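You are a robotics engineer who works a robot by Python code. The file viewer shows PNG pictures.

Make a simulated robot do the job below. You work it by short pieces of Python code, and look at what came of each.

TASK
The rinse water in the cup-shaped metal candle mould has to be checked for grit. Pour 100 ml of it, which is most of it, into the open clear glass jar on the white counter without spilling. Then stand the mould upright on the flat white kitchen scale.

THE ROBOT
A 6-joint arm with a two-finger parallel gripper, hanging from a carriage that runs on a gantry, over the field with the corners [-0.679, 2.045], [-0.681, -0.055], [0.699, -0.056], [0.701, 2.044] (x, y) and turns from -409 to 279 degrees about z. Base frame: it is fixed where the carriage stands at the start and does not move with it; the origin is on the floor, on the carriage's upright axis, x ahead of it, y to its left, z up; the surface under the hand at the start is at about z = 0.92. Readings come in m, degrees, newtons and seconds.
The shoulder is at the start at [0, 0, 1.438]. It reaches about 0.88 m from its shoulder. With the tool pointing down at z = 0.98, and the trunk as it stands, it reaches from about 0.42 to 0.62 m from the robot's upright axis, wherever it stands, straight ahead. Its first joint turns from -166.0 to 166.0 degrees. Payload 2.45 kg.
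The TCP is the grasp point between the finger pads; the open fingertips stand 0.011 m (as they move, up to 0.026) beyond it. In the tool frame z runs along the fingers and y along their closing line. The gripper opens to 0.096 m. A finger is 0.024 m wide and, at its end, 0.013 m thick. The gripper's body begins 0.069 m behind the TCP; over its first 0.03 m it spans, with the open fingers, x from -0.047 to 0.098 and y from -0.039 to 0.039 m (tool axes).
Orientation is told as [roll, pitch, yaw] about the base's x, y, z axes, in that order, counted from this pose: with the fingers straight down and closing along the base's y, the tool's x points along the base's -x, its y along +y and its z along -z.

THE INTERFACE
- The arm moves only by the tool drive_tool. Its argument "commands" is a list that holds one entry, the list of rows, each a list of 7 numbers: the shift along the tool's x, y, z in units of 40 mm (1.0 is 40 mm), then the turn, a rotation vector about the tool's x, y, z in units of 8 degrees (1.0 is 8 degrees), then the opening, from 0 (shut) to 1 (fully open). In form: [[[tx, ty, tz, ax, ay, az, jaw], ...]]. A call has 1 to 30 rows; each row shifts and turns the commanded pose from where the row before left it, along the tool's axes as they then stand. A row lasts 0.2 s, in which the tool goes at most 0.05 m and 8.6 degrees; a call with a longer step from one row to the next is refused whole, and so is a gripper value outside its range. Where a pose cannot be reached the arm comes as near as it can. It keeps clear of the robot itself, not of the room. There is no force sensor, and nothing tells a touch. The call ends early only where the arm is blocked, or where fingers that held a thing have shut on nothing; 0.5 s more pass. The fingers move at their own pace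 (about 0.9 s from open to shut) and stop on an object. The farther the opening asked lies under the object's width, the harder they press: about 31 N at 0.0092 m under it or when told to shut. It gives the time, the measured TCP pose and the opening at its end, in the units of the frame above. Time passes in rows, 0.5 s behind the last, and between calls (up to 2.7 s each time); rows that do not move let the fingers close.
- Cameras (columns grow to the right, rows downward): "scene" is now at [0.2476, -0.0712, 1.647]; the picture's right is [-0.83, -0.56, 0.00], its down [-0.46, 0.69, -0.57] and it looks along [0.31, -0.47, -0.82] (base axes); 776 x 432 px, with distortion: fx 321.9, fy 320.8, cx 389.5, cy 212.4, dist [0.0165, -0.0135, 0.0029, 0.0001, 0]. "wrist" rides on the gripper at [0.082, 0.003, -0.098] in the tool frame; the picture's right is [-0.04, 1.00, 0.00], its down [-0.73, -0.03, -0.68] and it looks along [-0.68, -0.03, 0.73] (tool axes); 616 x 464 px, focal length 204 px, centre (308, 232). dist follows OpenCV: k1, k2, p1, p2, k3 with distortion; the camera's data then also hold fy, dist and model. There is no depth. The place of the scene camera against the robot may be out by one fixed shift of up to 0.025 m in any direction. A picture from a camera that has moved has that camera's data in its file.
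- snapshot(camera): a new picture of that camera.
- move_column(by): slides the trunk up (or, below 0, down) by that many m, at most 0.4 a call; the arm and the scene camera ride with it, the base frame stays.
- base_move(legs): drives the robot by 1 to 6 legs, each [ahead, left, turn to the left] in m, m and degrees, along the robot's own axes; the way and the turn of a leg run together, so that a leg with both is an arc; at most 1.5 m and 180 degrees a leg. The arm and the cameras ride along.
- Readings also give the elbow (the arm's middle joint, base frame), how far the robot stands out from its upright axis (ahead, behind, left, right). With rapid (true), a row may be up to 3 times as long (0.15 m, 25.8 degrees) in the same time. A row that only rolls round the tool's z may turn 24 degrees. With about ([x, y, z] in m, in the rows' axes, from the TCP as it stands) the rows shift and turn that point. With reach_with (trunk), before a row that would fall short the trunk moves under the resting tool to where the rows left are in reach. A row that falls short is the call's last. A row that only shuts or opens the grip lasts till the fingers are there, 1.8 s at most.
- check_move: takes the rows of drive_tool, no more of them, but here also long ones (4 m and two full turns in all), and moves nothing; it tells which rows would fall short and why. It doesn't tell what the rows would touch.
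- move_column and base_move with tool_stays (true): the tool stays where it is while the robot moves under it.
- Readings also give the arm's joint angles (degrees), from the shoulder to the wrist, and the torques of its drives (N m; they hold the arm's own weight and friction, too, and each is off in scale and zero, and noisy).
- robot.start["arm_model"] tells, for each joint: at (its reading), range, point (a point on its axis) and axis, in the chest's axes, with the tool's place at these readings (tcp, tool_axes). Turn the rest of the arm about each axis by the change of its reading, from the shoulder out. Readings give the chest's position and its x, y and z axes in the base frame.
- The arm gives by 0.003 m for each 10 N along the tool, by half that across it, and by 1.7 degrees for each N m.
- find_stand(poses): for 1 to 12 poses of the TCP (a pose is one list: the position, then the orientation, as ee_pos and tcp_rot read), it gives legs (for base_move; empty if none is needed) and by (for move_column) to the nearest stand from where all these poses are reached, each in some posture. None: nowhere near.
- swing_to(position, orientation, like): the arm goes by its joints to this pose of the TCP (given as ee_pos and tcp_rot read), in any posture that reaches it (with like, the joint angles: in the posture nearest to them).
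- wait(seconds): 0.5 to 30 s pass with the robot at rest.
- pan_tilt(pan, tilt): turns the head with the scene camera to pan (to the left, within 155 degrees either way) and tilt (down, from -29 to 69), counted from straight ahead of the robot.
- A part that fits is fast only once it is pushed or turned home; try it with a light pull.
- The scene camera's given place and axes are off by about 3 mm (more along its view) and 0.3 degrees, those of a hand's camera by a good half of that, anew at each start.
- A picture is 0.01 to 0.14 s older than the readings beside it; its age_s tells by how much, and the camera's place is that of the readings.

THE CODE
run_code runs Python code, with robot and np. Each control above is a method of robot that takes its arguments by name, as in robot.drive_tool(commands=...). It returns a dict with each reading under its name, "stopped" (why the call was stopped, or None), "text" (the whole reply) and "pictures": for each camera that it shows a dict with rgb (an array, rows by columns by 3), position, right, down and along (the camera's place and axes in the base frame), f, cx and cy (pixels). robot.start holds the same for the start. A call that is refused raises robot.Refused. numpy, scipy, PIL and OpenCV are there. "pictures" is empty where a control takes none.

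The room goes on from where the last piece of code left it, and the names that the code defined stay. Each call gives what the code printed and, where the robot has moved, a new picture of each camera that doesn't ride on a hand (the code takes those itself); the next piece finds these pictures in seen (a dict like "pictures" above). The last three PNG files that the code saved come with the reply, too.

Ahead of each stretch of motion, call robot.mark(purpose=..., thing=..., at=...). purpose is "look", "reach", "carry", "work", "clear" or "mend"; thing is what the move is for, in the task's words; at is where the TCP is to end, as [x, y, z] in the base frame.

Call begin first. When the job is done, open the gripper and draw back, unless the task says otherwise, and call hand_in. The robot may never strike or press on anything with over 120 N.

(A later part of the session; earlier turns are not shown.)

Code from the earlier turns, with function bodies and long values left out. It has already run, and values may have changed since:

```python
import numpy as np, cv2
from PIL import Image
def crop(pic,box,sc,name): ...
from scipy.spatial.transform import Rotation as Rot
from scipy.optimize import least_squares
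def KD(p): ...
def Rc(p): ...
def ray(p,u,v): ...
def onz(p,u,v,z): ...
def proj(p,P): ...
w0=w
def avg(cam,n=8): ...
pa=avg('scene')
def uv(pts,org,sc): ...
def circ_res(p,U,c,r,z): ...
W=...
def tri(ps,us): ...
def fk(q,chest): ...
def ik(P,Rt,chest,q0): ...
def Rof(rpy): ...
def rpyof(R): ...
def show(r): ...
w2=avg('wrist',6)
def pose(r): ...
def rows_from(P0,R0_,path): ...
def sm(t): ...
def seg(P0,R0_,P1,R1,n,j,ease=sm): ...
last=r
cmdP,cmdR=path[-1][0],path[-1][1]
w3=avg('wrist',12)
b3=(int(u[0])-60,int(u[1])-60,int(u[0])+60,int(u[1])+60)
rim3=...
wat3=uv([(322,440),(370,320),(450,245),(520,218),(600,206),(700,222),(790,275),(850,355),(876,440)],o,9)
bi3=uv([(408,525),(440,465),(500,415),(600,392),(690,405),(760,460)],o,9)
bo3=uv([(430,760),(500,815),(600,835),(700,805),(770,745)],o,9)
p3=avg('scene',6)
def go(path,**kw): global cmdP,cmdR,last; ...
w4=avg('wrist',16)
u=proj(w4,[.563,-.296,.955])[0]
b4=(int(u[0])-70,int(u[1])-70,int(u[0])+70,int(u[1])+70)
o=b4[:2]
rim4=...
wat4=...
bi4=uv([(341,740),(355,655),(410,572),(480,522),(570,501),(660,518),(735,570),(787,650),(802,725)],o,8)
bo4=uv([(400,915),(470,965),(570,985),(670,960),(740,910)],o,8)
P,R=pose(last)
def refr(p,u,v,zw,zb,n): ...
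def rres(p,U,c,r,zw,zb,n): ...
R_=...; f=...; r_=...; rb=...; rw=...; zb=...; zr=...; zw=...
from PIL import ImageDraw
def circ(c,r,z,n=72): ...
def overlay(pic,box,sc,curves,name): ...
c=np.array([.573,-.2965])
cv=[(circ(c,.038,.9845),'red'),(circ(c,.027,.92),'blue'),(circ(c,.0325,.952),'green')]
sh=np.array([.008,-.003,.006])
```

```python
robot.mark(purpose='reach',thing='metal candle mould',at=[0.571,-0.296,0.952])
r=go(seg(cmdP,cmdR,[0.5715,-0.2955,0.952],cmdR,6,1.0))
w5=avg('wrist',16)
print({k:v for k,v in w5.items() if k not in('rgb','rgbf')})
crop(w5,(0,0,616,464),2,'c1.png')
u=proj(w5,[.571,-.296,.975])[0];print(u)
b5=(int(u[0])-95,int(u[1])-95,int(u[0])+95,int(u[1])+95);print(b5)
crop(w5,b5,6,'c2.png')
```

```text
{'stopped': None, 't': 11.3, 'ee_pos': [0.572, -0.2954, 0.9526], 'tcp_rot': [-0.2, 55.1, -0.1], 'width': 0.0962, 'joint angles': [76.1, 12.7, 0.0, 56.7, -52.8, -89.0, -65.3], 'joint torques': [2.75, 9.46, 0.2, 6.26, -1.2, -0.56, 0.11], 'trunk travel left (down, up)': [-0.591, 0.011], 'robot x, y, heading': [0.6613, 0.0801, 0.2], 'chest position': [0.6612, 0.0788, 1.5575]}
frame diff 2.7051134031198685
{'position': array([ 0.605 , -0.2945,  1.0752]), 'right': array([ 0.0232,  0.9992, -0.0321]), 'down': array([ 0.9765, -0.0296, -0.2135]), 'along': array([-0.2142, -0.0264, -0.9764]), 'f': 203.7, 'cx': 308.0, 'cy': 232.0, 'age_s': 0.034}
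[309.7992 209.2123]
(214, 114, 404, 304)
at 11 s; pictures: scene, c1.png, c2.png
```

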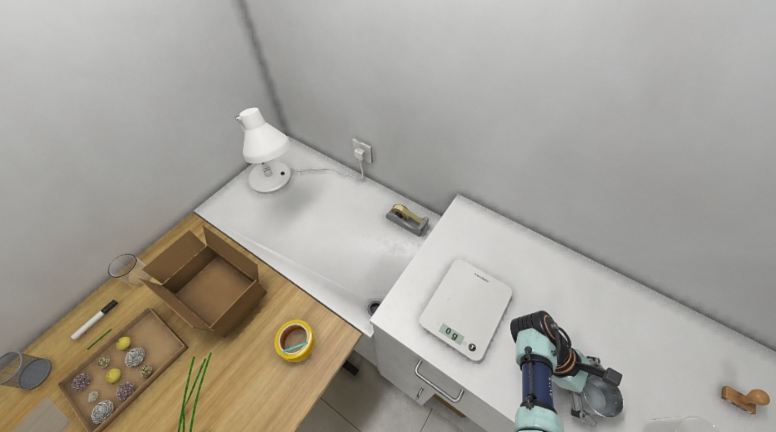

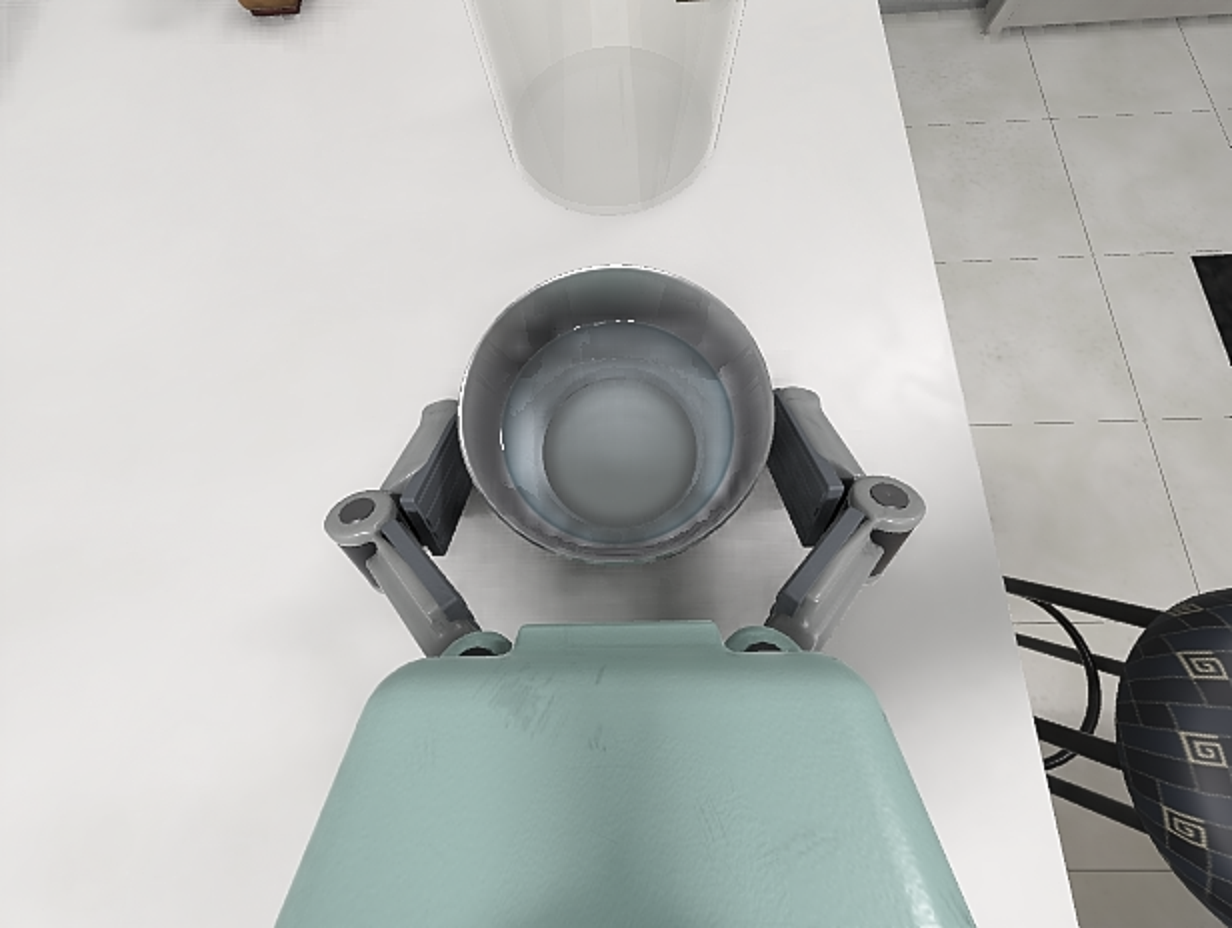

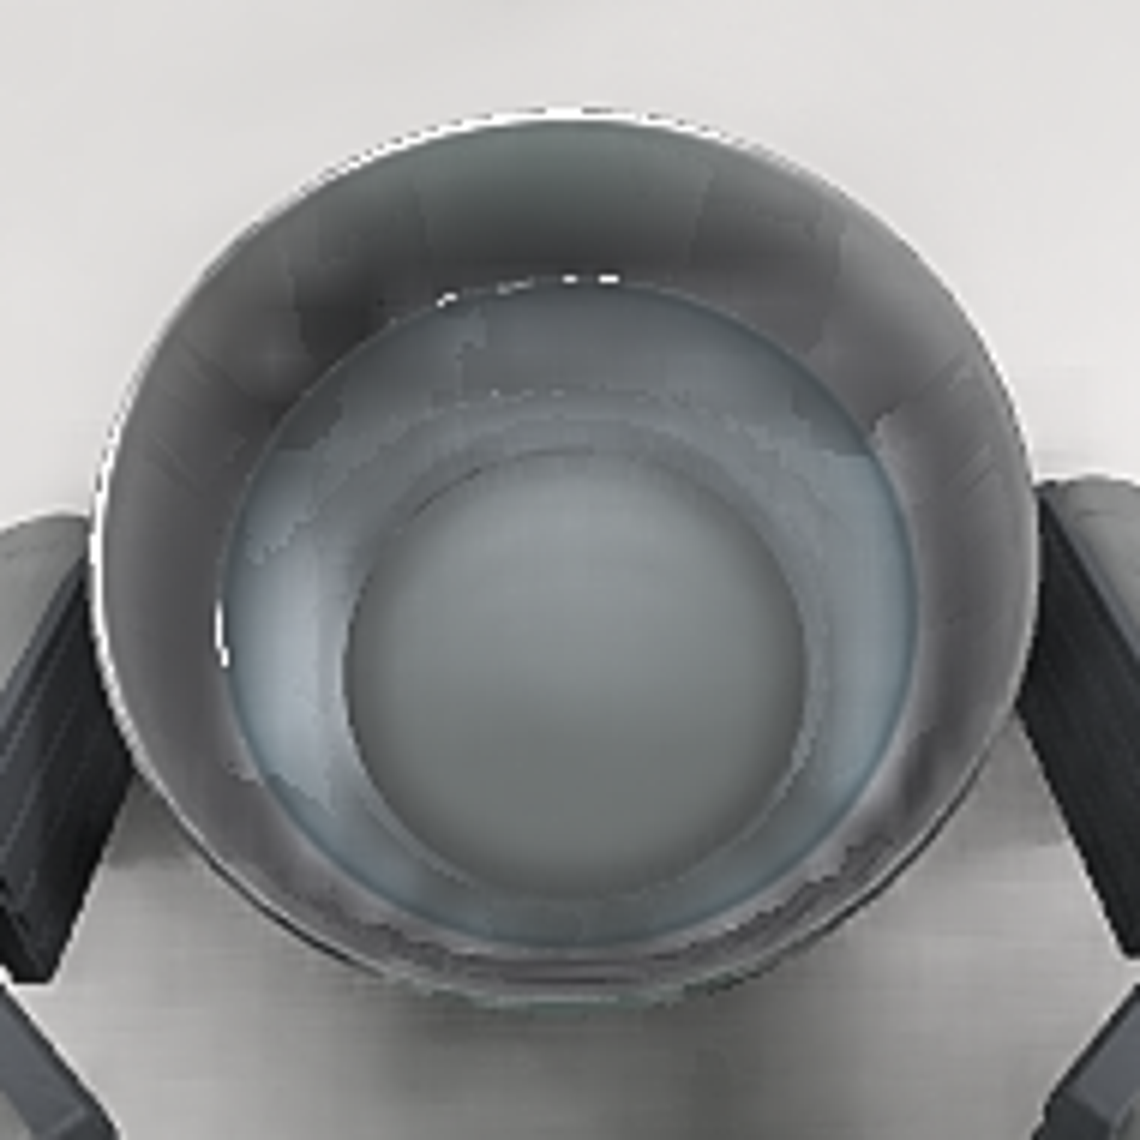

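```python
o=b5[:2]
rim5=uv([(104,560),(125,425),(190,295),(290,200),(420,140),(570,120),(720,143),(850,205),(955,310),(1015,430),(1032,560),(1010,705),(945,822),(840,915),(700,978),(570,995),(420,975),(280,908),(175,805),(120,690)],o,6)
wat5=uv([(224,620),(245,495),(310,385),(420,310),(570,280),(700,303),(800,365),(875,460),(912,560),(915,660),(885,770),(810,870),(700,930),(570,950),(440,930),(330,865),(255,760)],o,6)
bi5=uv([(345,670),(365,580),(420,505),(490,466),(575,450),(660,466),(735,512),(785,585),(806,670),(790,755),(735,835),(660,882),(575,897),(490,880),(415,830),(365,760)],o,6)
V3=[(w3,rim3,wat3,bi3),(w4,rim4,wat4,bi4),(w5,rim5,wat5,bi5)]
for n in (1.0,1.33,1.5):
  def f(x):
    c=x[:2];R,zr,rb,zb,rw,zw=x[2:]
    return np.concatenate([np.r_[circ_res(w,a,c,R,zr),circ_res(w,b,c,rw,zw),rres(w,d,c,rb,zw,zb,n)] for w,a,b,d in V3])
  r_=least_squares(f,[.563,-.3,.04,.975,.03,.922,.035,.95]);print(n,r_.x,np.abs(r_.fun).max(),r_.fun.std())
  c=r_.x[:2];R_,zr,rb,zb,rw,zw=r_.x[2:]
  print('V',np.pi*(zw-zb)/3*(rb*rb+rb*rw+rw*rw)*1e6,'cone rw',rb+(R_-rb)*(zw-zb)/(zr-zb))
for k,nm in((1,'rim'),(2,'wat'),(3,'bi')):
    r_=least_squares(lambda x:np.concatenate([circ_res(v[0],v[k],x[:2],x[2],x[3]) for v in V3]),[.56,-.3,.03,.92]);print(nm,r_.x,r_.fun.std())
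crop(w4,(245,0,365,100),9,'c1.png');crop(w5,(230,0,380,115),8,'c2.png')
```

```text
1.0 [ 0.5686 -0.2968  0.0385  0.9795  0.0271  0.9361  0.0342  0.9603] 0.0015591150926133196 0.0006262763398881046
V 71.53093722629498 cone rw 0.03341691744297477
1.33 [ 0.5683 -0.2968  0.0386  0.979   0.0275  0.9232  0.0344  0.9596] 0.0014214255743933493 0.0005980039318903221
V 109.88948428557323 cone rw 0.0347543053776526
1.5 [ 0.5682 -0.2968  0.0387  0.9789  0.0276  0.9173  0.0345  0.9594] 0.0014022735267856107 0.0005984312721704158
V 128.08287858559507 cone rw 0.03516800292945726
rim [ 0.5682 -0.2967  0.0386  0.9789] 0.0006485463009492929
wat [ 0.5682 -0.297   0.0345  0.9595] 0.0005506212865496798
bi [ 0.5696 -0.2969  0.0266  0.9384] 0.0005421557399194362
at 11 s; pictures: c1.png, c2.png
```

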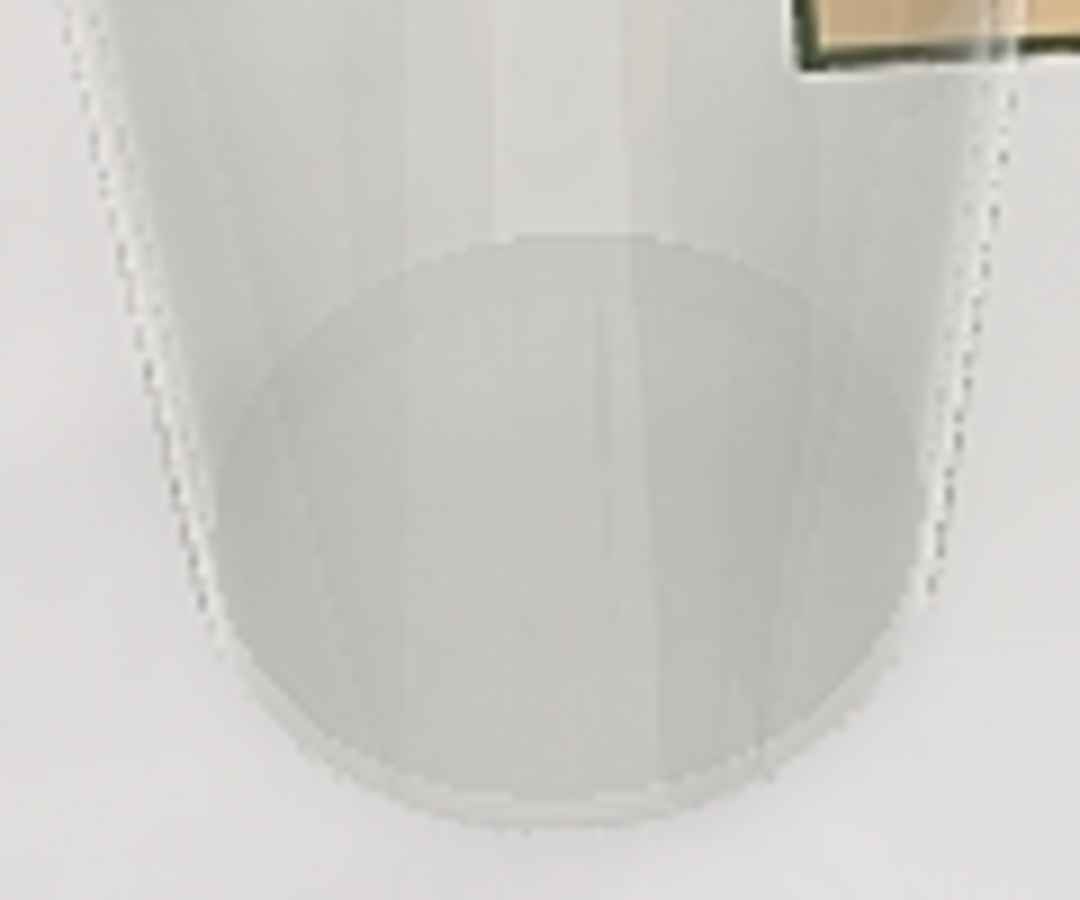

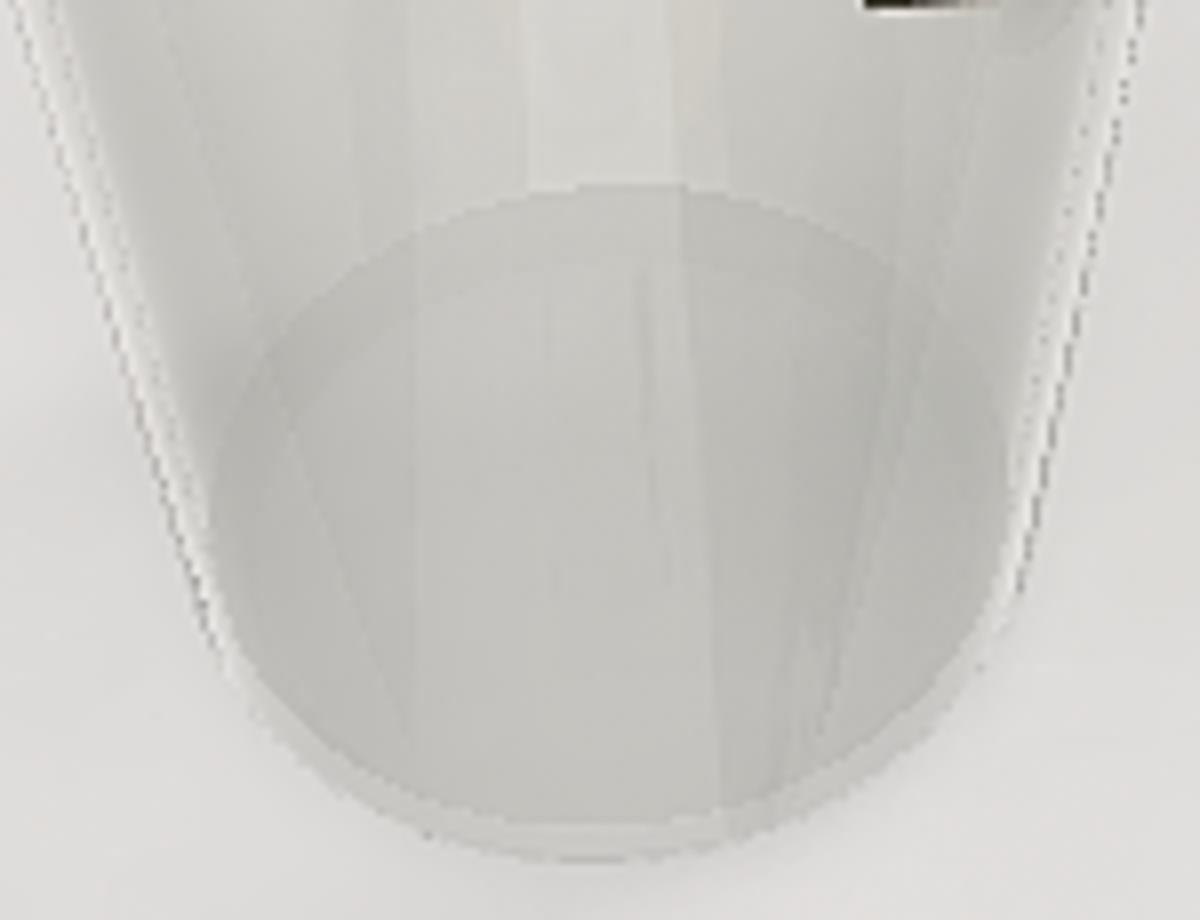

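```python
robot.mark(purpose='reach',thing='metal candle mould',at=[0.569,-0.2965,0.951])
JAW=0.058/0.096
path=[(np.array([0.5700,-0.2962,0.9513]),cmdR,0.90),(np.array([0.569,-0.2965,0.951]),cmdR,0.80),(np.array([0.569,-0.2965,0.951]),cmdR,JAW)]
r=go(path)
w6=avg('wrist',16)
print({k:v for k,v in w6.items() if k not in('rgb','rgbf')})
crop(w6,(0,0,616,464),2,'c1.png')
crop(w6,b5,6,'c2.png')
r6=r
```

```text
{'stopped': None, 't': 12.8, 'ee_pos': [0.5695, -0.2976, 0.9503], 'tcp_rot': [-0.1, 55.1, 0.0], 'width': 0.0741, 'joint angles': [76.7, 13.1, 0.0, 55.9, -53.0, -88.3, -65.3], 'joint torques': [2.49, 10.31, 0.1, 5.9, -1.09, -0.48, 0.11], 'trunk travel left (down, up)': [-0.591, 0.011], 'robot x, y, heading': [0.6613, 0.0801, 0.2], 'chest position': [0.6612, 0.0788, 1.5575]}
frame diff 8.641694422675027
{'position': array([ 0.6022, -0.2936,  1.074 ]), 'right': array([ 0.0226,  0.9992, -0.032 ]), 'down': array([ 0.977 , -0.0288, -0.211 ]), 'along': array([-0.2118, -0.0265, -0.977 ]), 'f': 203.7, 'cx': 308.0, 'cy': 232.0, 'age_s': 0.046}
at 13 s; pictures: scene, c1.png, c2.png
```

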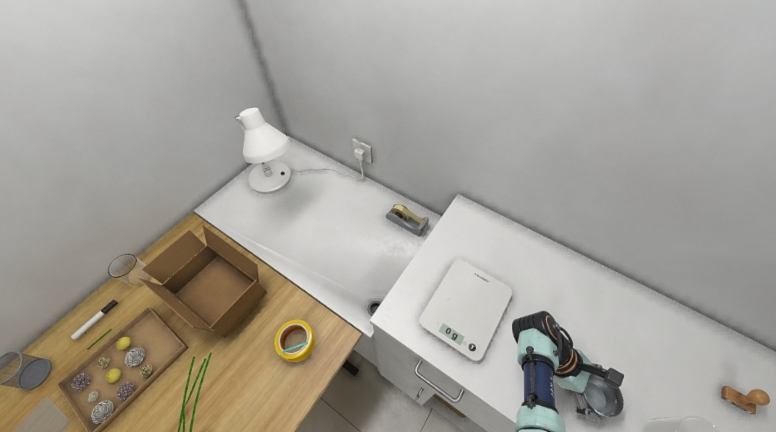

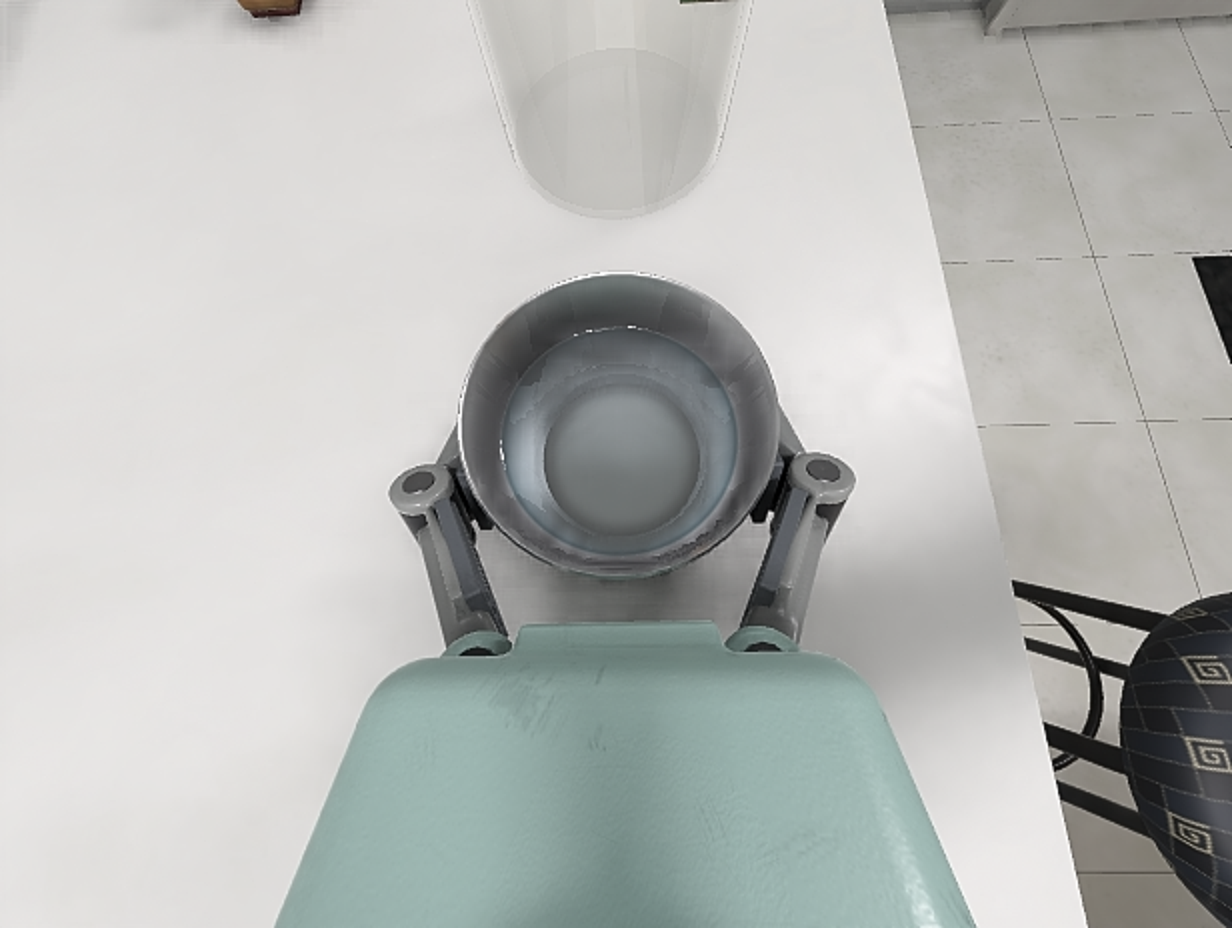

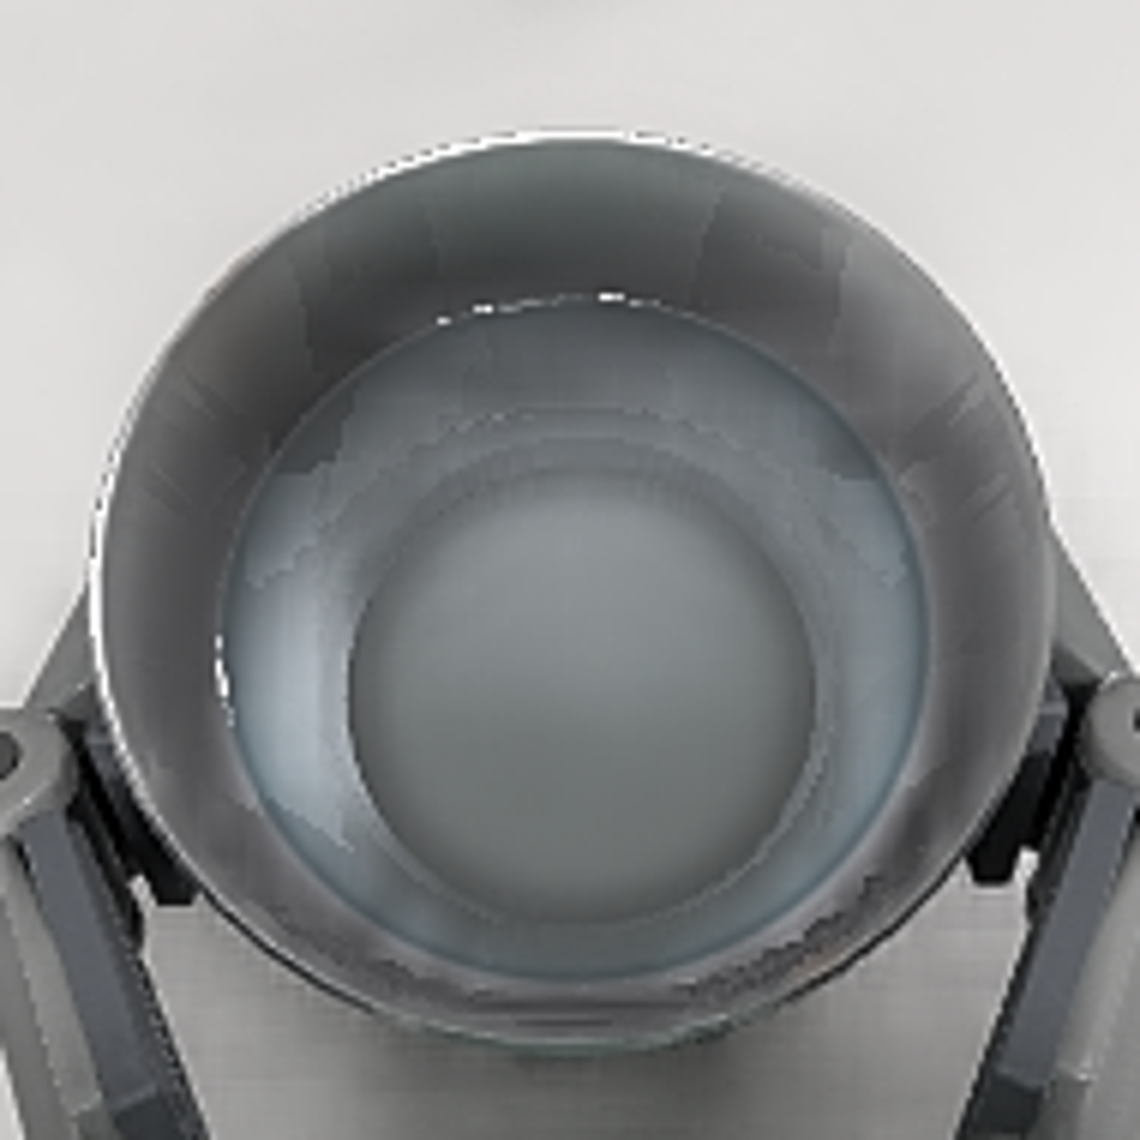

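```python
rim6=uv([(103,590),(125,450),(190,315),(290,222),(420,160),(580,139),(720,160),(850,218),(960,320),(1025,445),(1047,590),(1025,735),(955,865),(845,960),(710,1020),(580,1040),(420,1017),(280,947),(175,840),(120,720)],o,6)
wat6=uv([(224,650),(245,520),(310,412),(420,332),(580,298),(700,318),(810,385),(885,480),(922,580),(927,690),(895,800),(820,900),(700,967),(580,985),(440,962),(330,895),(255,790)],o,6)
bi6=uv([(349,700),(368,605),(425,528),(495,487),(580,470),(665,485),(745,535),(795,608),(816,695),(800,780),(745,860),(665,910),(580,925),(495,908),(420,858),(368,785)],o,6)
jo3=uv([(290,595),(360,665),(450,705),(545,719),(650,700),(740,655),(810,585)],(250,0),9)
ji3=uv([(272,440),(310,350),(390,280),(480,245),(565,235),(660,250),(750,295),(815,365),(838,460),(815,550),(740,630),(640,678),(545,690),(440,675),(350,628),(285,545)],(250,0),9)
jo4=uv([(255,695),(335,775),(440,817),(555,830),(670,812),(780,770),(870,690)],(245,0),9)
ji4=uv([(218,510),(255,400),(340,310),(450,253),(575,233),(690,250),(800,305),(890,400),(922,510),(895,625),(810,725),(690,783),(560,800),(430,785),(320,730),(240,635)],(245,0),9)
jo5=uv([(255,715),(335,790),(430,835),(595,862),(760,832),(870,780),(950,710)],(230,0),8)
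ji5=uv([(208,520),(245,390),(335,285),(470,210),(630,183),(770,205),(890,265),(975,360),(1010,490),(985,620),(895,735),(760,803),(600,826),(450,800),(325,738),(238,640)],(230,0),8)
views=[w3,w4,w5,w6]
qs=[[60.1,17.5,0,66.2,-49.3,-110.1,-66.6],[68.1,13.2,0,64.0,-50.6,-99.8,-66.7],[76.1,12.7,0,56.7,-52.8,-89.0,-65.3],[76.7,13.1,0,55.9,-53.0,-88.3,-65.3]]
ees=[[0.699,-0.3029,1.0349],[0.6307,-0.2986,0.992],[0.572,-0.2954,0.9526],[0.5695,-0.2976,0.9503]]
cm=[[.70,-.303,1.035],[.632,-.297,.992],[.5715,-.2955,.952],[.569,-.2965,.951]]
chest=np.array([0.6612,0.0788,1.5575])
for v,q,e,c_ in zip(views,qs,ees,cm):
    Pf,Rf,_=fk(np.array(q),chest);print('fk',Pf,rpyof(Rf),'ee-fk',e-Pf,'cmd-fk',c_-Pf,'cam-fk',v['position']-Pf)
est=[(fk(np.array(q),chest)[0]*2+np.array(c_)*2+np.array(e))/5 for q,e,c_ in zip(qs,ees,cm)]
off=np.mean([v['position']-e for v,e in zip(views,est)],0)
M=[(rim3,wat3,bi3,jo3,ji3),(rim4,wat4,bi4,jo4,ji4),(rim5,wat5,bi5,jo5,ji5),(rim6,wat6,bi6,None,None)]
def mod(v,pos,rv,fs=1):
    q=dict(v);R=Rot.from_rotvec(rv).as_matrix();q['position']=pos
    for k in('right','down','along'):q[k]=R@v[k]
    q['f']=v['f']*fs
    return q
def F(x):
    c=x[:2];R,zr,rb,zb,rw,zw=x[2:8];jc=x[8:10];ro,zo,ri,zi=x[10:14];rv=x[14:17];fs=x[17];dp=x[18:].reshape(4,3)
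    out=[rv/np.radians(.25),dp.ravel()/.0004,[(fs-1)/.002]]
    for v,e,d,m in zip(views,est,dp,M):
        w=mod(v,e+off+d,rv,fs);s=np.linalg.norm(w['position']-[*c,.96])/204*.4
        out+=[circ_res(w,m[0],c,R,zr)/s,circ_res(w,m[1],c,rw,zw)/s,rres(w,m[2],c,rb,zw,zb,1.333)/s]
        if m[3] is not None: out+=[circ_res(w,m[3],jc,ro,zo)/(2*s),circ_res(w,m[4],jc,ri,zi)/(2*s)]
    return np.concatenate(out)
r_=least_squares(F,np.r_[.568,-.297,.0386,.979,.0275,.923,.0344,.9596,.404,-.296,.05,.92,.047,.925,0,0,0,1,np.zeros(12)],x_scale=.001)
print(r_.x[:18],r_.x[18:],r_.fun.std());print(np.sqrt(np.diag(np.linalg.inv(r_.jac.T@r_.jac)))[:18])
R_,zr,rb,zb,rw,zw=r_.x[2:8]
print('V',np.pi*(zw-zb)/3*(rb*rb+rb*rw+rw*rw)*1e6,'cone rw',rb+(R_-rb)*(zw-zb)/(zr-zb))
BX=r_.x
```

```text
fk [ 0.6983 -0.3022  1.0347] [-0.0277 55.1821  0.0058] ee-fk [ 0.0007 -0.0007  0.0002] cmd-fk [ 0.0017 -0.0008  0.0003] cam-fk [0.0335 0.0026 0.1231]
fk [ 0.6304 -0.297   0.9914] [-0.0788 55.095   0.0071] ee-fk [ 0.0003 -0.0016  0.0006] cmd-fk [0.0016 0.     0.0006] cam-fk [0.0339 0.0015 0.1228]
fk [ 0.572  -0.2952  0.9523] [-0.0935 55.11   -0.0616] ee-fk [ 0.     -0.0002  0.0003] cmd-fk [-0.0005 -0.0003 -0.0003] cam-fk [0.033  0.0007 0.1229]
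fk [ 0.5684 -0.2975  0.9511] [-0.1266 55.0937 -0.0959] ee-fk [ 0.0011 -0.0001 -0.0008] cmd-fk [ 0.0006  0.001  -0.0001] cam-fk [0.0338 0.0039 0.1229]
[ 0.5684 -0.2956  0.0384  0.9797  0.0276  0.923   0.0344  0.96    0.4123 -0.2953  0.048   0.9245  0.046   0.9268  0.0064  0.0012  0.0001  1.0014] [-0.0001  0.0002  0.0001 -0.0004 -0.0003  0.0001  0.0005 -0.0005  0.      0.      0.0007  0.0001] 0.9749523843441964
[0.0005 0.0004 0.0002 0.0006 0.0002 0.0009 0.0002 0.0007 0.0022 0.0007 0.0007 0.0017 0.0005 0.0017 0.0014 0.0019 0.0029 0.0019]
V 111.98781609674361 cone rw 0.034657266498468765
at 13 s; pictures: none, as the robot has not moved
```

```python
def mj(t): return t**3*(10-15*t+6*t*t)
robot.mark(purpose='carry',thing='metal candle mould',at=[0.535,-0.296,1.075])
P0_=cmdP.copy();n=12
path=[(np.array([P0_[0]+(0.535-P0_[0])*mj(k/n)**2,P0_[1]+(-.296-P0_[1])*mj(k/n),P0_[2]+(1.075-P0_[2])*mj(k/n)]),cmdR,JAW) for k in range(1,n+1)]
r=go(path);r7=r
w7=avg('wrist',16)
print({k:v for k,v in w7.items() if k not in('rgb','rgbf')})
crop(w7,(0,0,616,464),2,'c1.png')
crop(w7,b5,6,'c2.png')
crop(w7,(220,10,400,170),6,'c3.png')
```

```text
{'stopped': None, 't': 15.6, 'ee_pos': [0.5336, -0.2977, 1.0743], 'tcp_rot': [-0.1, 55.1, 0.0], 'width': 0.0741, 'joint angles': [81.9, 6.0, 0.0, 89.6, -55.5, -99.8, -89.9], 'joint torques': [3.09, 10.15, 0.16, 7.21, -1.56, -0.18, 0.1], 'trunk travel left (down, up)': [-0.591, 0.011], 'robot x, y, heading': [0.6613, 0.0801, 0.2], 'chest position': [0.6612, 0.0788, 1.5575]}
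frame diff 10.389654705926258
{'position': array([ 0.5668, -0.2938,  1.1986]), 'right': array([ 0.0231,  0.9992, -0.0336]), 'down': array([ 0.9766, -0.0298, -0.213 ]), 'along': array([-0.2139, -0.028 , -0.9765]), 'f': 203.7, 'cx': 308.0, 'cy': 232.0, 'age_s': 0.038}
at 16 s; pictures: scene, c1.png, c2.png, c3.png
```

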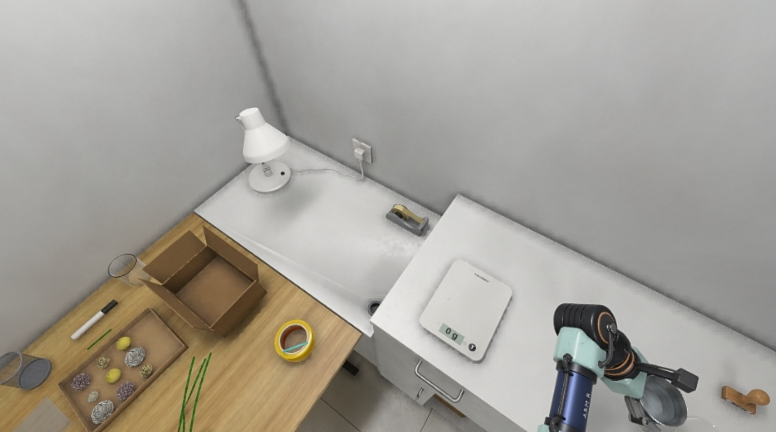

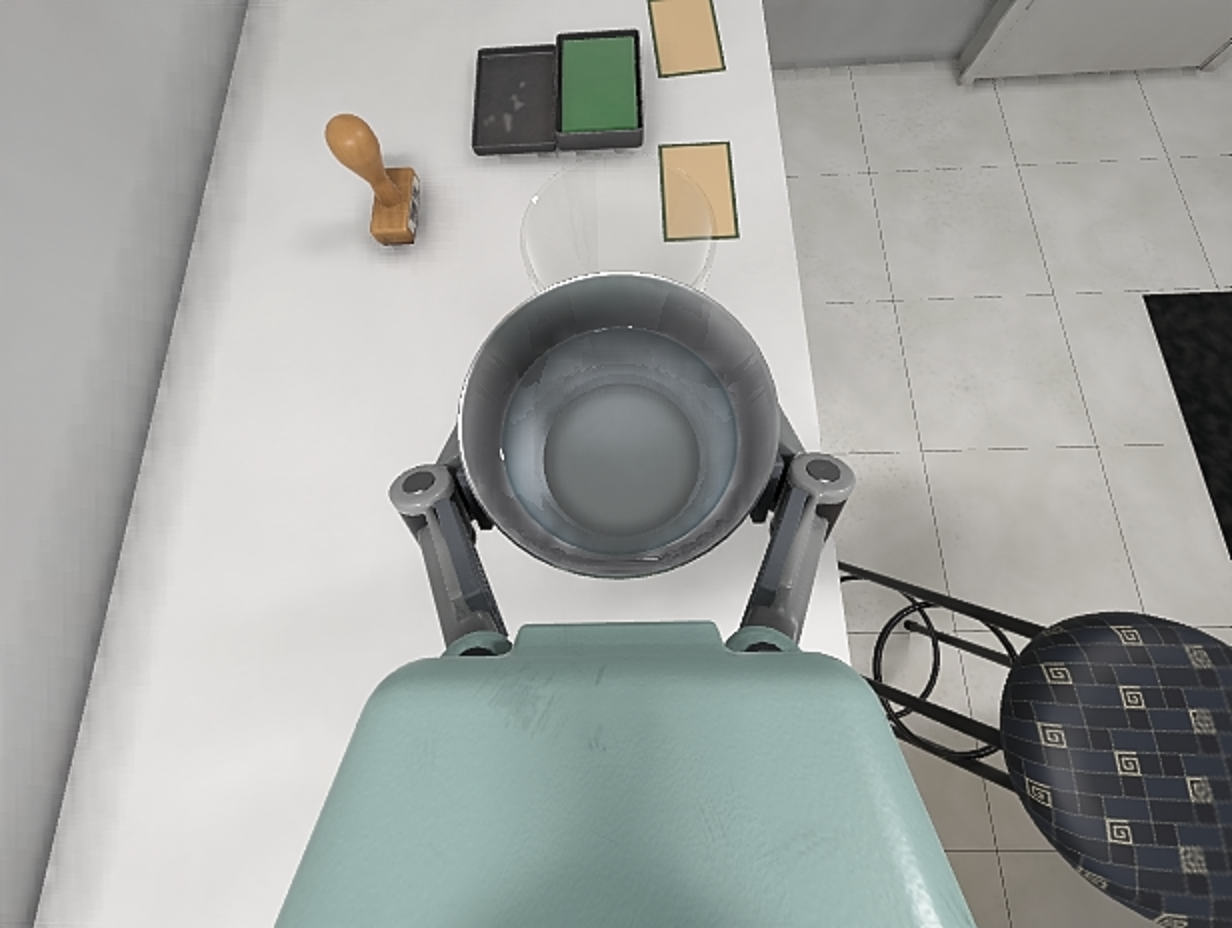

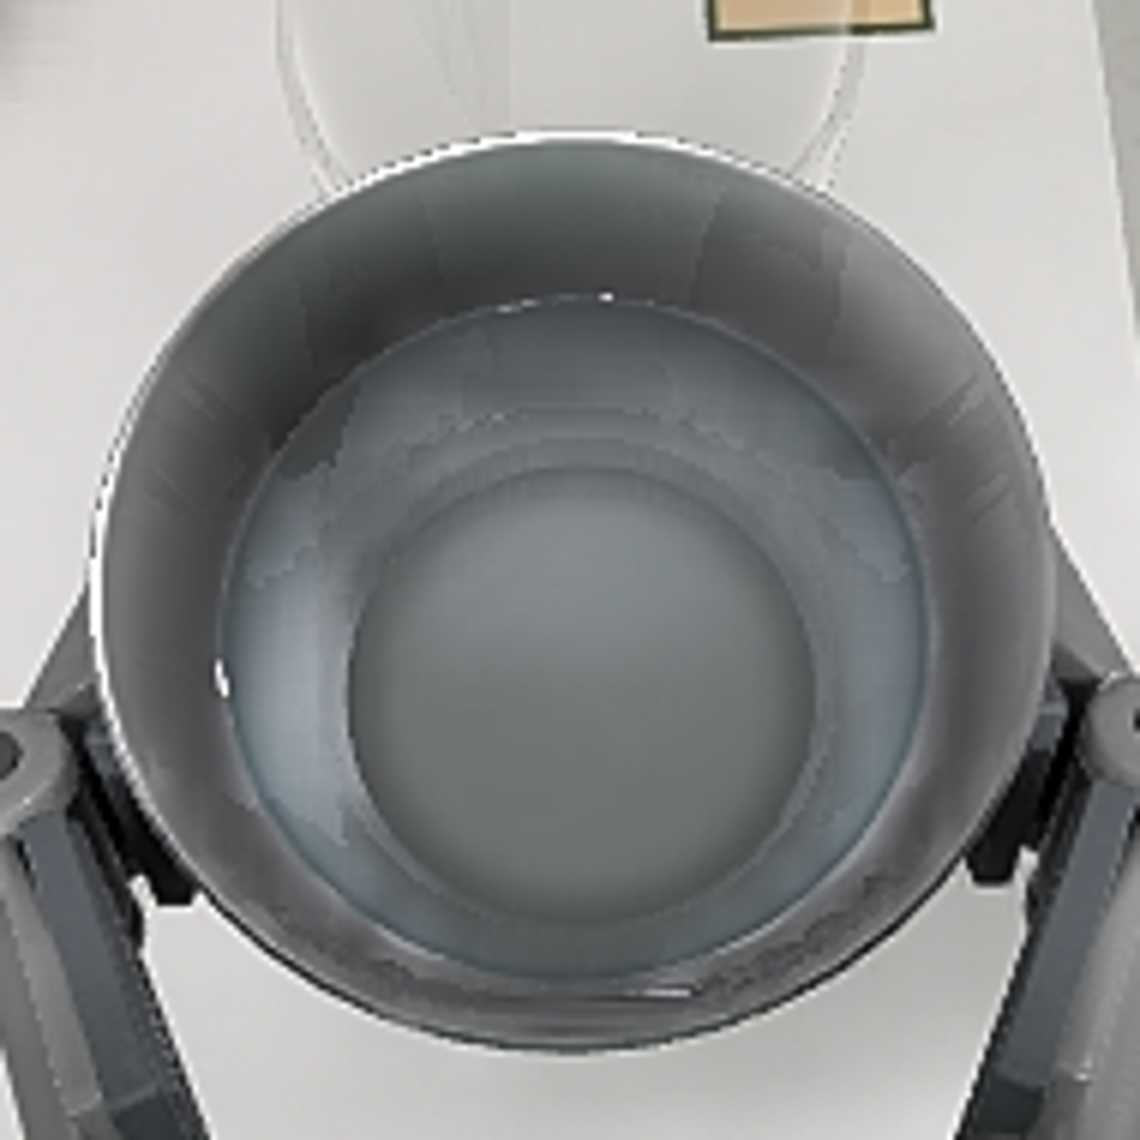

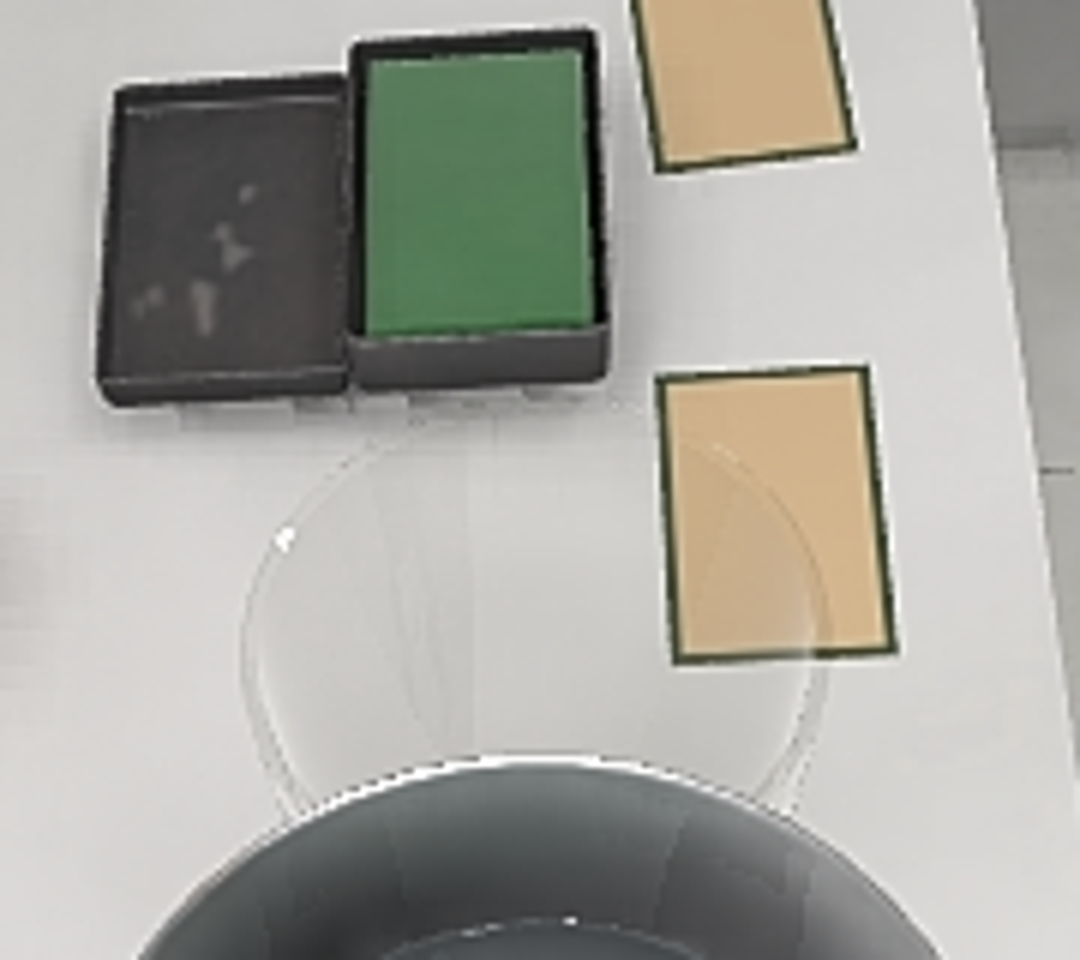

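```python
jr7=uv([(240,650),(255,575),(300,505),(365,450),(450,412),(540,398),(640,412),(725,450),(790,520),(826,600),(828,690),(805,760),(270,770)],(220,10),6)
K7=uv([(869,365),(900,653),(858,150),(657,174)],(220,10),6)
for a,b in zip(W[:4],K7): print(tri([w0,w7],[a,b]))
for z in(1.015,1.02,1.025,1.03,1.035): print(z,least_squares(lambda x:circ_res(w7,jr7,x[:2],x[2],z),[.41,-.3,.05]).x)
# rim corner as seen in the very first wrist picture
for q_ in uv([(527,1000),(520,1020),(480,1040)],(316,80),3.5):
    d=ray(w0,*q_);print([ (w0['position']+d*(x-w0['position'][0])/d[0]).round(4) for x in(.375,.40)])
def vol(phi,R,rb,H,head=0.,N=400):
    # volume under the level plane through the lip (+head), tilt phi
    z=(np.arange(N)+.5)/N*H;r=rb+(R-rb)*z/H;ph=np.radians(phi)
    x0=R-((H-z)*np.cos(ph)+head)/np.sin(ph)
    t=np.clip(x0/r,-1,1);A=r*r*(np.arccos(t)-t*np.sqrt(1-t*t));return A.mean()*H*1e6
for ph in (24,28,30,32,35,40,45,50,55,58,60,62,64,65,66,67,68,70,72,75):print(ph,[round(vol(ph,.0385,.0276,.0572,h),1) for h in(0,.001,.002)])
cv=[(circ([.410,-.296],.05,1.026),'red'),(circ([.410,-.296],.05,.92),'blue')]
overlay(w0,(350,260,490,410),7,cv,'c1.png')
overlay(w7,(220,10,400,170),6,cv,'c2.png')
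```

```text
(array([ 0.2306, -0.2012,  0.9185]), [np.float64(0.0007736615308973345), np.float64(0.0007736615308973905)])
(array([ 0.3248, -0.2009,  0.9185]), [np.float64(0.0008223132946754171), np.float64(0.0008223132946753029)])
(array([ 0.1534, -0.1981,  0.9191]), [np.float64(0.0006505380039001993), np.float64(0.0006505380039001112)])
(array([ 0.1577, -0.2572,  0.9188]), [np.float64(0.0006883506163003675), np.float64(0.00068835061630031)])
1.015 [ 0.4017 -0.2957  0.0521]
1.02 [ 0.4062 -0.2957  0.0506]
1.025 [ 0.4107 -0.2956  0.0492]
1.03 [ 0.4152 -0.2955  0.0478]
1.035 [ 0.4197 -0.2955  0.0464]
[array([ 0.375 , -0.2611,  1.0256]), array([ 0.4   , -0.2458,  1.0194])]
[array([ 0.375 , -0.2667,  1.0313]), array([ 0.4   , -0.2518,  1.0257])]
[array([ 0.375 , -0.2827,  1.0368]), array([ 0.4   , -0.2692,  1.0316])]
24 [np.float64(127.4), np.float64(131.8), np.float64(136.1)]
28 [np.float64(115.6), np.float64(120.0), np.float64(124.3)]
30 [np.float64(109.6), np.float64(114.0), np.float64(118.3)]
32 [np.float64(103.5), np.float64(107.9), np.float64(112.2)]
35 [np.float64(94.1), np.float64(98.5), np.float64(102.9)]
40 [np.float64(77.8), np.float64(82.2), np.float64(86.7)]
45 [np.float64(61.0), np.float64(65.3), np.float64(69.8)]
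50 [np.float64(46.1), np.float64(50.0), np.float64(54.1)]
55 [np.float64(33.4), np.float64(36.9), np.float64(40.5)]
58 [np.float64(26.8), np.float64(30.0), np.float64(33.4)]
60 [np.float64(22.8), np.float64(25.8), np.float64(29.0)]
62 [np.float64(19.1), np.float64(21.9), np.float64(25.0)]
64 [np.float64(15.7), np.float64(18.4), np.float64(21.2)]
65 [np.float64(14.1), np.float64(16.7), np.float64(19.4)]
66 [np.float64(12.6), np.float64(15.0), np.float64(17.7)]
67 [np.float64(11.1), np.float64(13.5), np.float64(16.1)]
68 [np.float64(9.7), np.float64(12.0), np.float64(14.5)]
70 [np.float64(7.2), np.float64(9.3), np.float64(11.6)]
72 [np.float64(4.9), np.float64(6.8), np.float64(8.9)]
75 [np.float64(2.2), np.float64(3.7), np.float64(5.4)]
at 16 s; pictures: c1.png, c2.png
```

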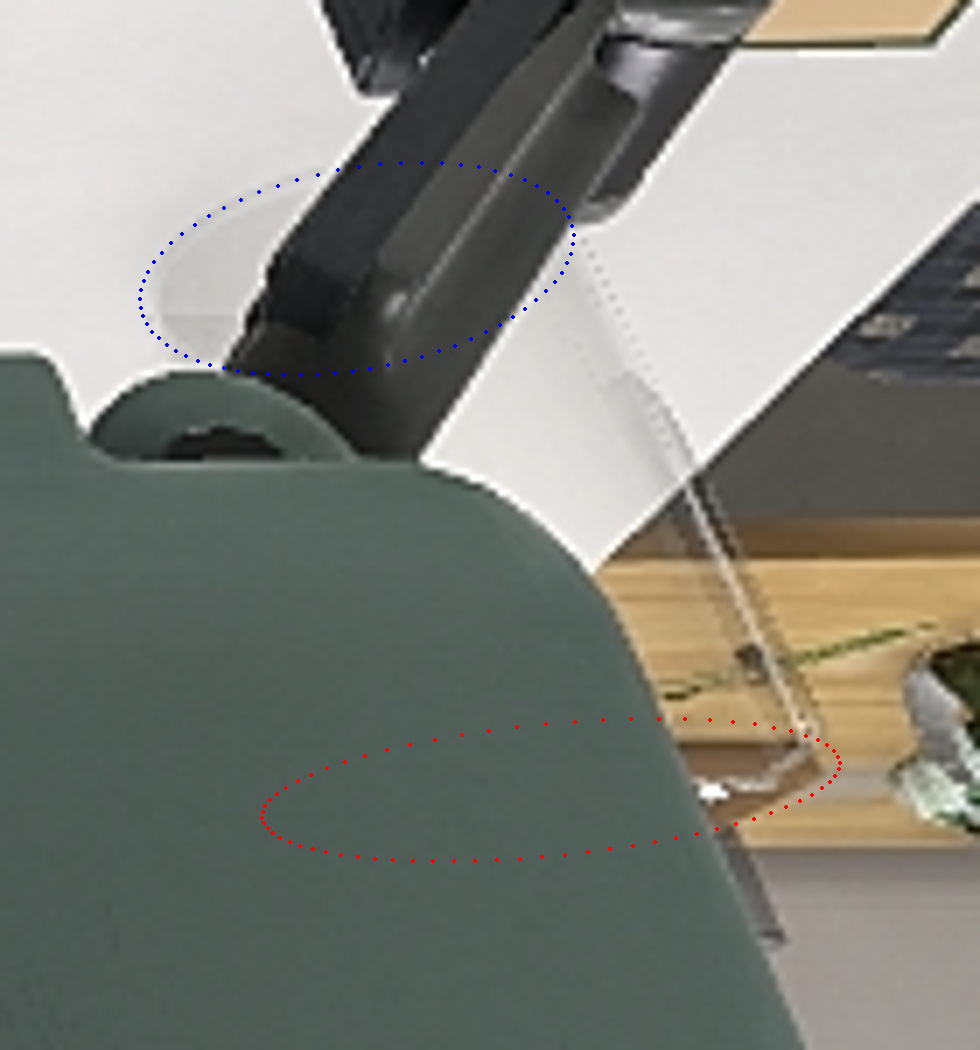

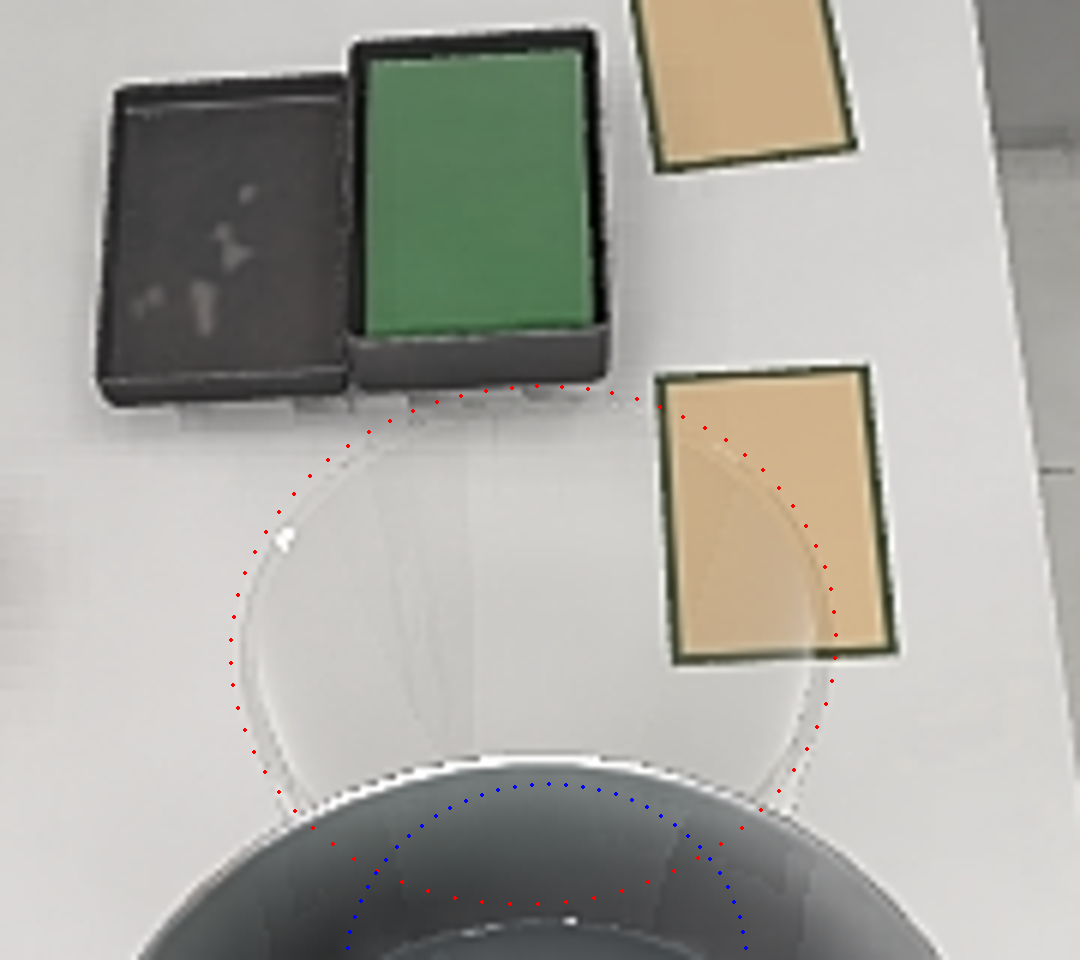

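```python
RG_=Rof([0,55,0]);PG=np.array([.569,-.2968,.951]);MC=np.array([.5684,-.2962])
def totool(X): return (np.array(X)-PG)@RG_
LIP=totool([MC[0]-.0395,MC[1],.9795])
shell=totool(np.vstack([circ(MC,.0290+(.040-.0290)*t,.9185+(.980-.9185)*t,90) for t in np.linspace(0,1,30)]+[circ(MC,r_,.9185,60) for r_ in np.linspace(0,.029,10)]))
JC=np.array([.409,-.296]);JR=np.vstack([circ(JC,r_,1.025,180) for r_ in(.046,.048,.05)])
def pourpose(phi):
    a=np.radians(phi+10.5);L=np.array([0.453-.0615*np.sin(a),-.2955,1.025+.009+.0615*np.cos(a)])
    R=Rof([0,55-phi,0]);return L-R@LIP,R
from scipy.spatial import cKDTree
T=cKDTree(JR);q=np.array(last['joint angles'])
for ph in(0,10,24,30,40,50,60,66,72):
    P,R=pourpose(ph);S_=shell@R.T+P;q,e=ik(P,R,chest,q)
    print(ph,P,'lip',P+R@LIP,'clear',T.query(S_)[0].min().round(4),q.round(0))
P1,R1=pourpose(24);n=11;P0_=cmdP.copy()
path=[(P0_+(P1-P0_)*mj(k/n),Rof([0,55-24*mj(k/n)**1.5,0]),JAW) for k in range(1,n+1)]
cl=min(T.query(shell@R.T+P)[0].min() for P,R,_ in path);print('min clear',cl)
txt=robot.check_move(commands=[rows_from(cmdP,cmdR,path+[(*pourpose(ph),JAW) for ph in range(28,73,4)])])['text'];print(txt)
if cl>0.007 and 'every row' in txt:
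    robot.mark(purpose='carry',thing='metal candle mould',at=[float(x) for x in P1])
    r=go(path);r8=r
    w8=avg('wrist',16)
    print({k:v for k,v in w8.items() if k not in('rgb','rgbf')})
    overlay(w8,(0,0,616,464),2,[(circ(JC,.049,1.024),'red')],'c1.png')
    crop(w8,b5,6,'c2.png')
```

```text
0 [ 0.4819 -0.2961  1.066 ] lip [ 0.4418 -0.2955  1.0945] clear 0.0085 [ 90.   5.   0.  89. -55. -93. -93.]
10 [ 0.4759 -0.2961  1.0705] lip [ 0.4315 -0.2955  1.0916] clear 0.0086 [  94.    6.    0.   95.  -45.  -94. -100.]
24 [ 0.4664 -0.2961  1.075 ] lip [ 0.4182 -0.2955  1.0847] clear 0.0086 [ 102.    7.    0.  100.  -31.  -98. -109.]
30 [ 0.462  -0.2961  1.0761] lip [ 0.4131 -0.2955  1.0808] clear 0.0085 [ 106.    9.    0.  100.  -24. -101. -112.]
40 [ 0.4546 -0.2961  1.0771] lip [ 0.4055 -0.2955  1.0731] clear 0.0084 [ 112.   11.    0.   99.  -14. -105. -116.]
50 [ 0.4471 -0.2961  1.0767] lip [ 0.3995 -0.2955  1.0643] clear 0.0084 [ 117.   15.    0.   96.   -5. -108. -119.]
60 [ 0.4398 -0.2961  1.075 ] lip [ 0.395  -0.2955  1.0545] clear 0.0083 [ 123.   18.    0.   90.    5. -111. -121.]
66 [ 0.4355 -0.2961  1.0734] lip [ 0.3932 -0.2955  1.0484] clear 0.0083 [ 126.   21.    0.   86.   10. -113. -122.]
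72 [ 0.4315 -0.2961  1.0714] lip [ 0.392  -0.2955  1.042 ] clear 0.0084 [ 128.   23.    0.   81.   15. -114. -123.]
min clear 0.008557146159861828
every row is in reach
{'stopped': None, 't': 18.2, 'ee_pos': [0.4671, -0.2978, 1.0751], 'tcp_rot': [-0.2, 31.3, -0.1], 'width': 0.0741, 'joint angles': [102.1, 7.6, 0.0, 99.3, -30.8, -98.3, -108.9], 'joint torques': [2.71, 10.69, -0.03, 7.74, -1.04, 0.11, 0.12], 'trunk travel left (down, up)': [-0.591, 0.011], 'robot x, y, heading': [0.6613, 0.0801, 0.2], 'chest position': [0.6611, 0.0788, 1.5575]}
frame diff 11.83714920137334
{'position': array([ 0.4457, -0.2949,  1.2016]), 'right': array([ 0.0359,  0.9991, -0.0224]), 'down': array([ 0.979 , -0.0307,  0.2016]), 'along': array([ 0.2008, -0.0291, -0.9792]), 'f': 203.7, 'cx': 308.0, 'cy': 232.0, 'age_s': 0.049}
at 19 s; pictures: scene, c1.png, c2.png
```

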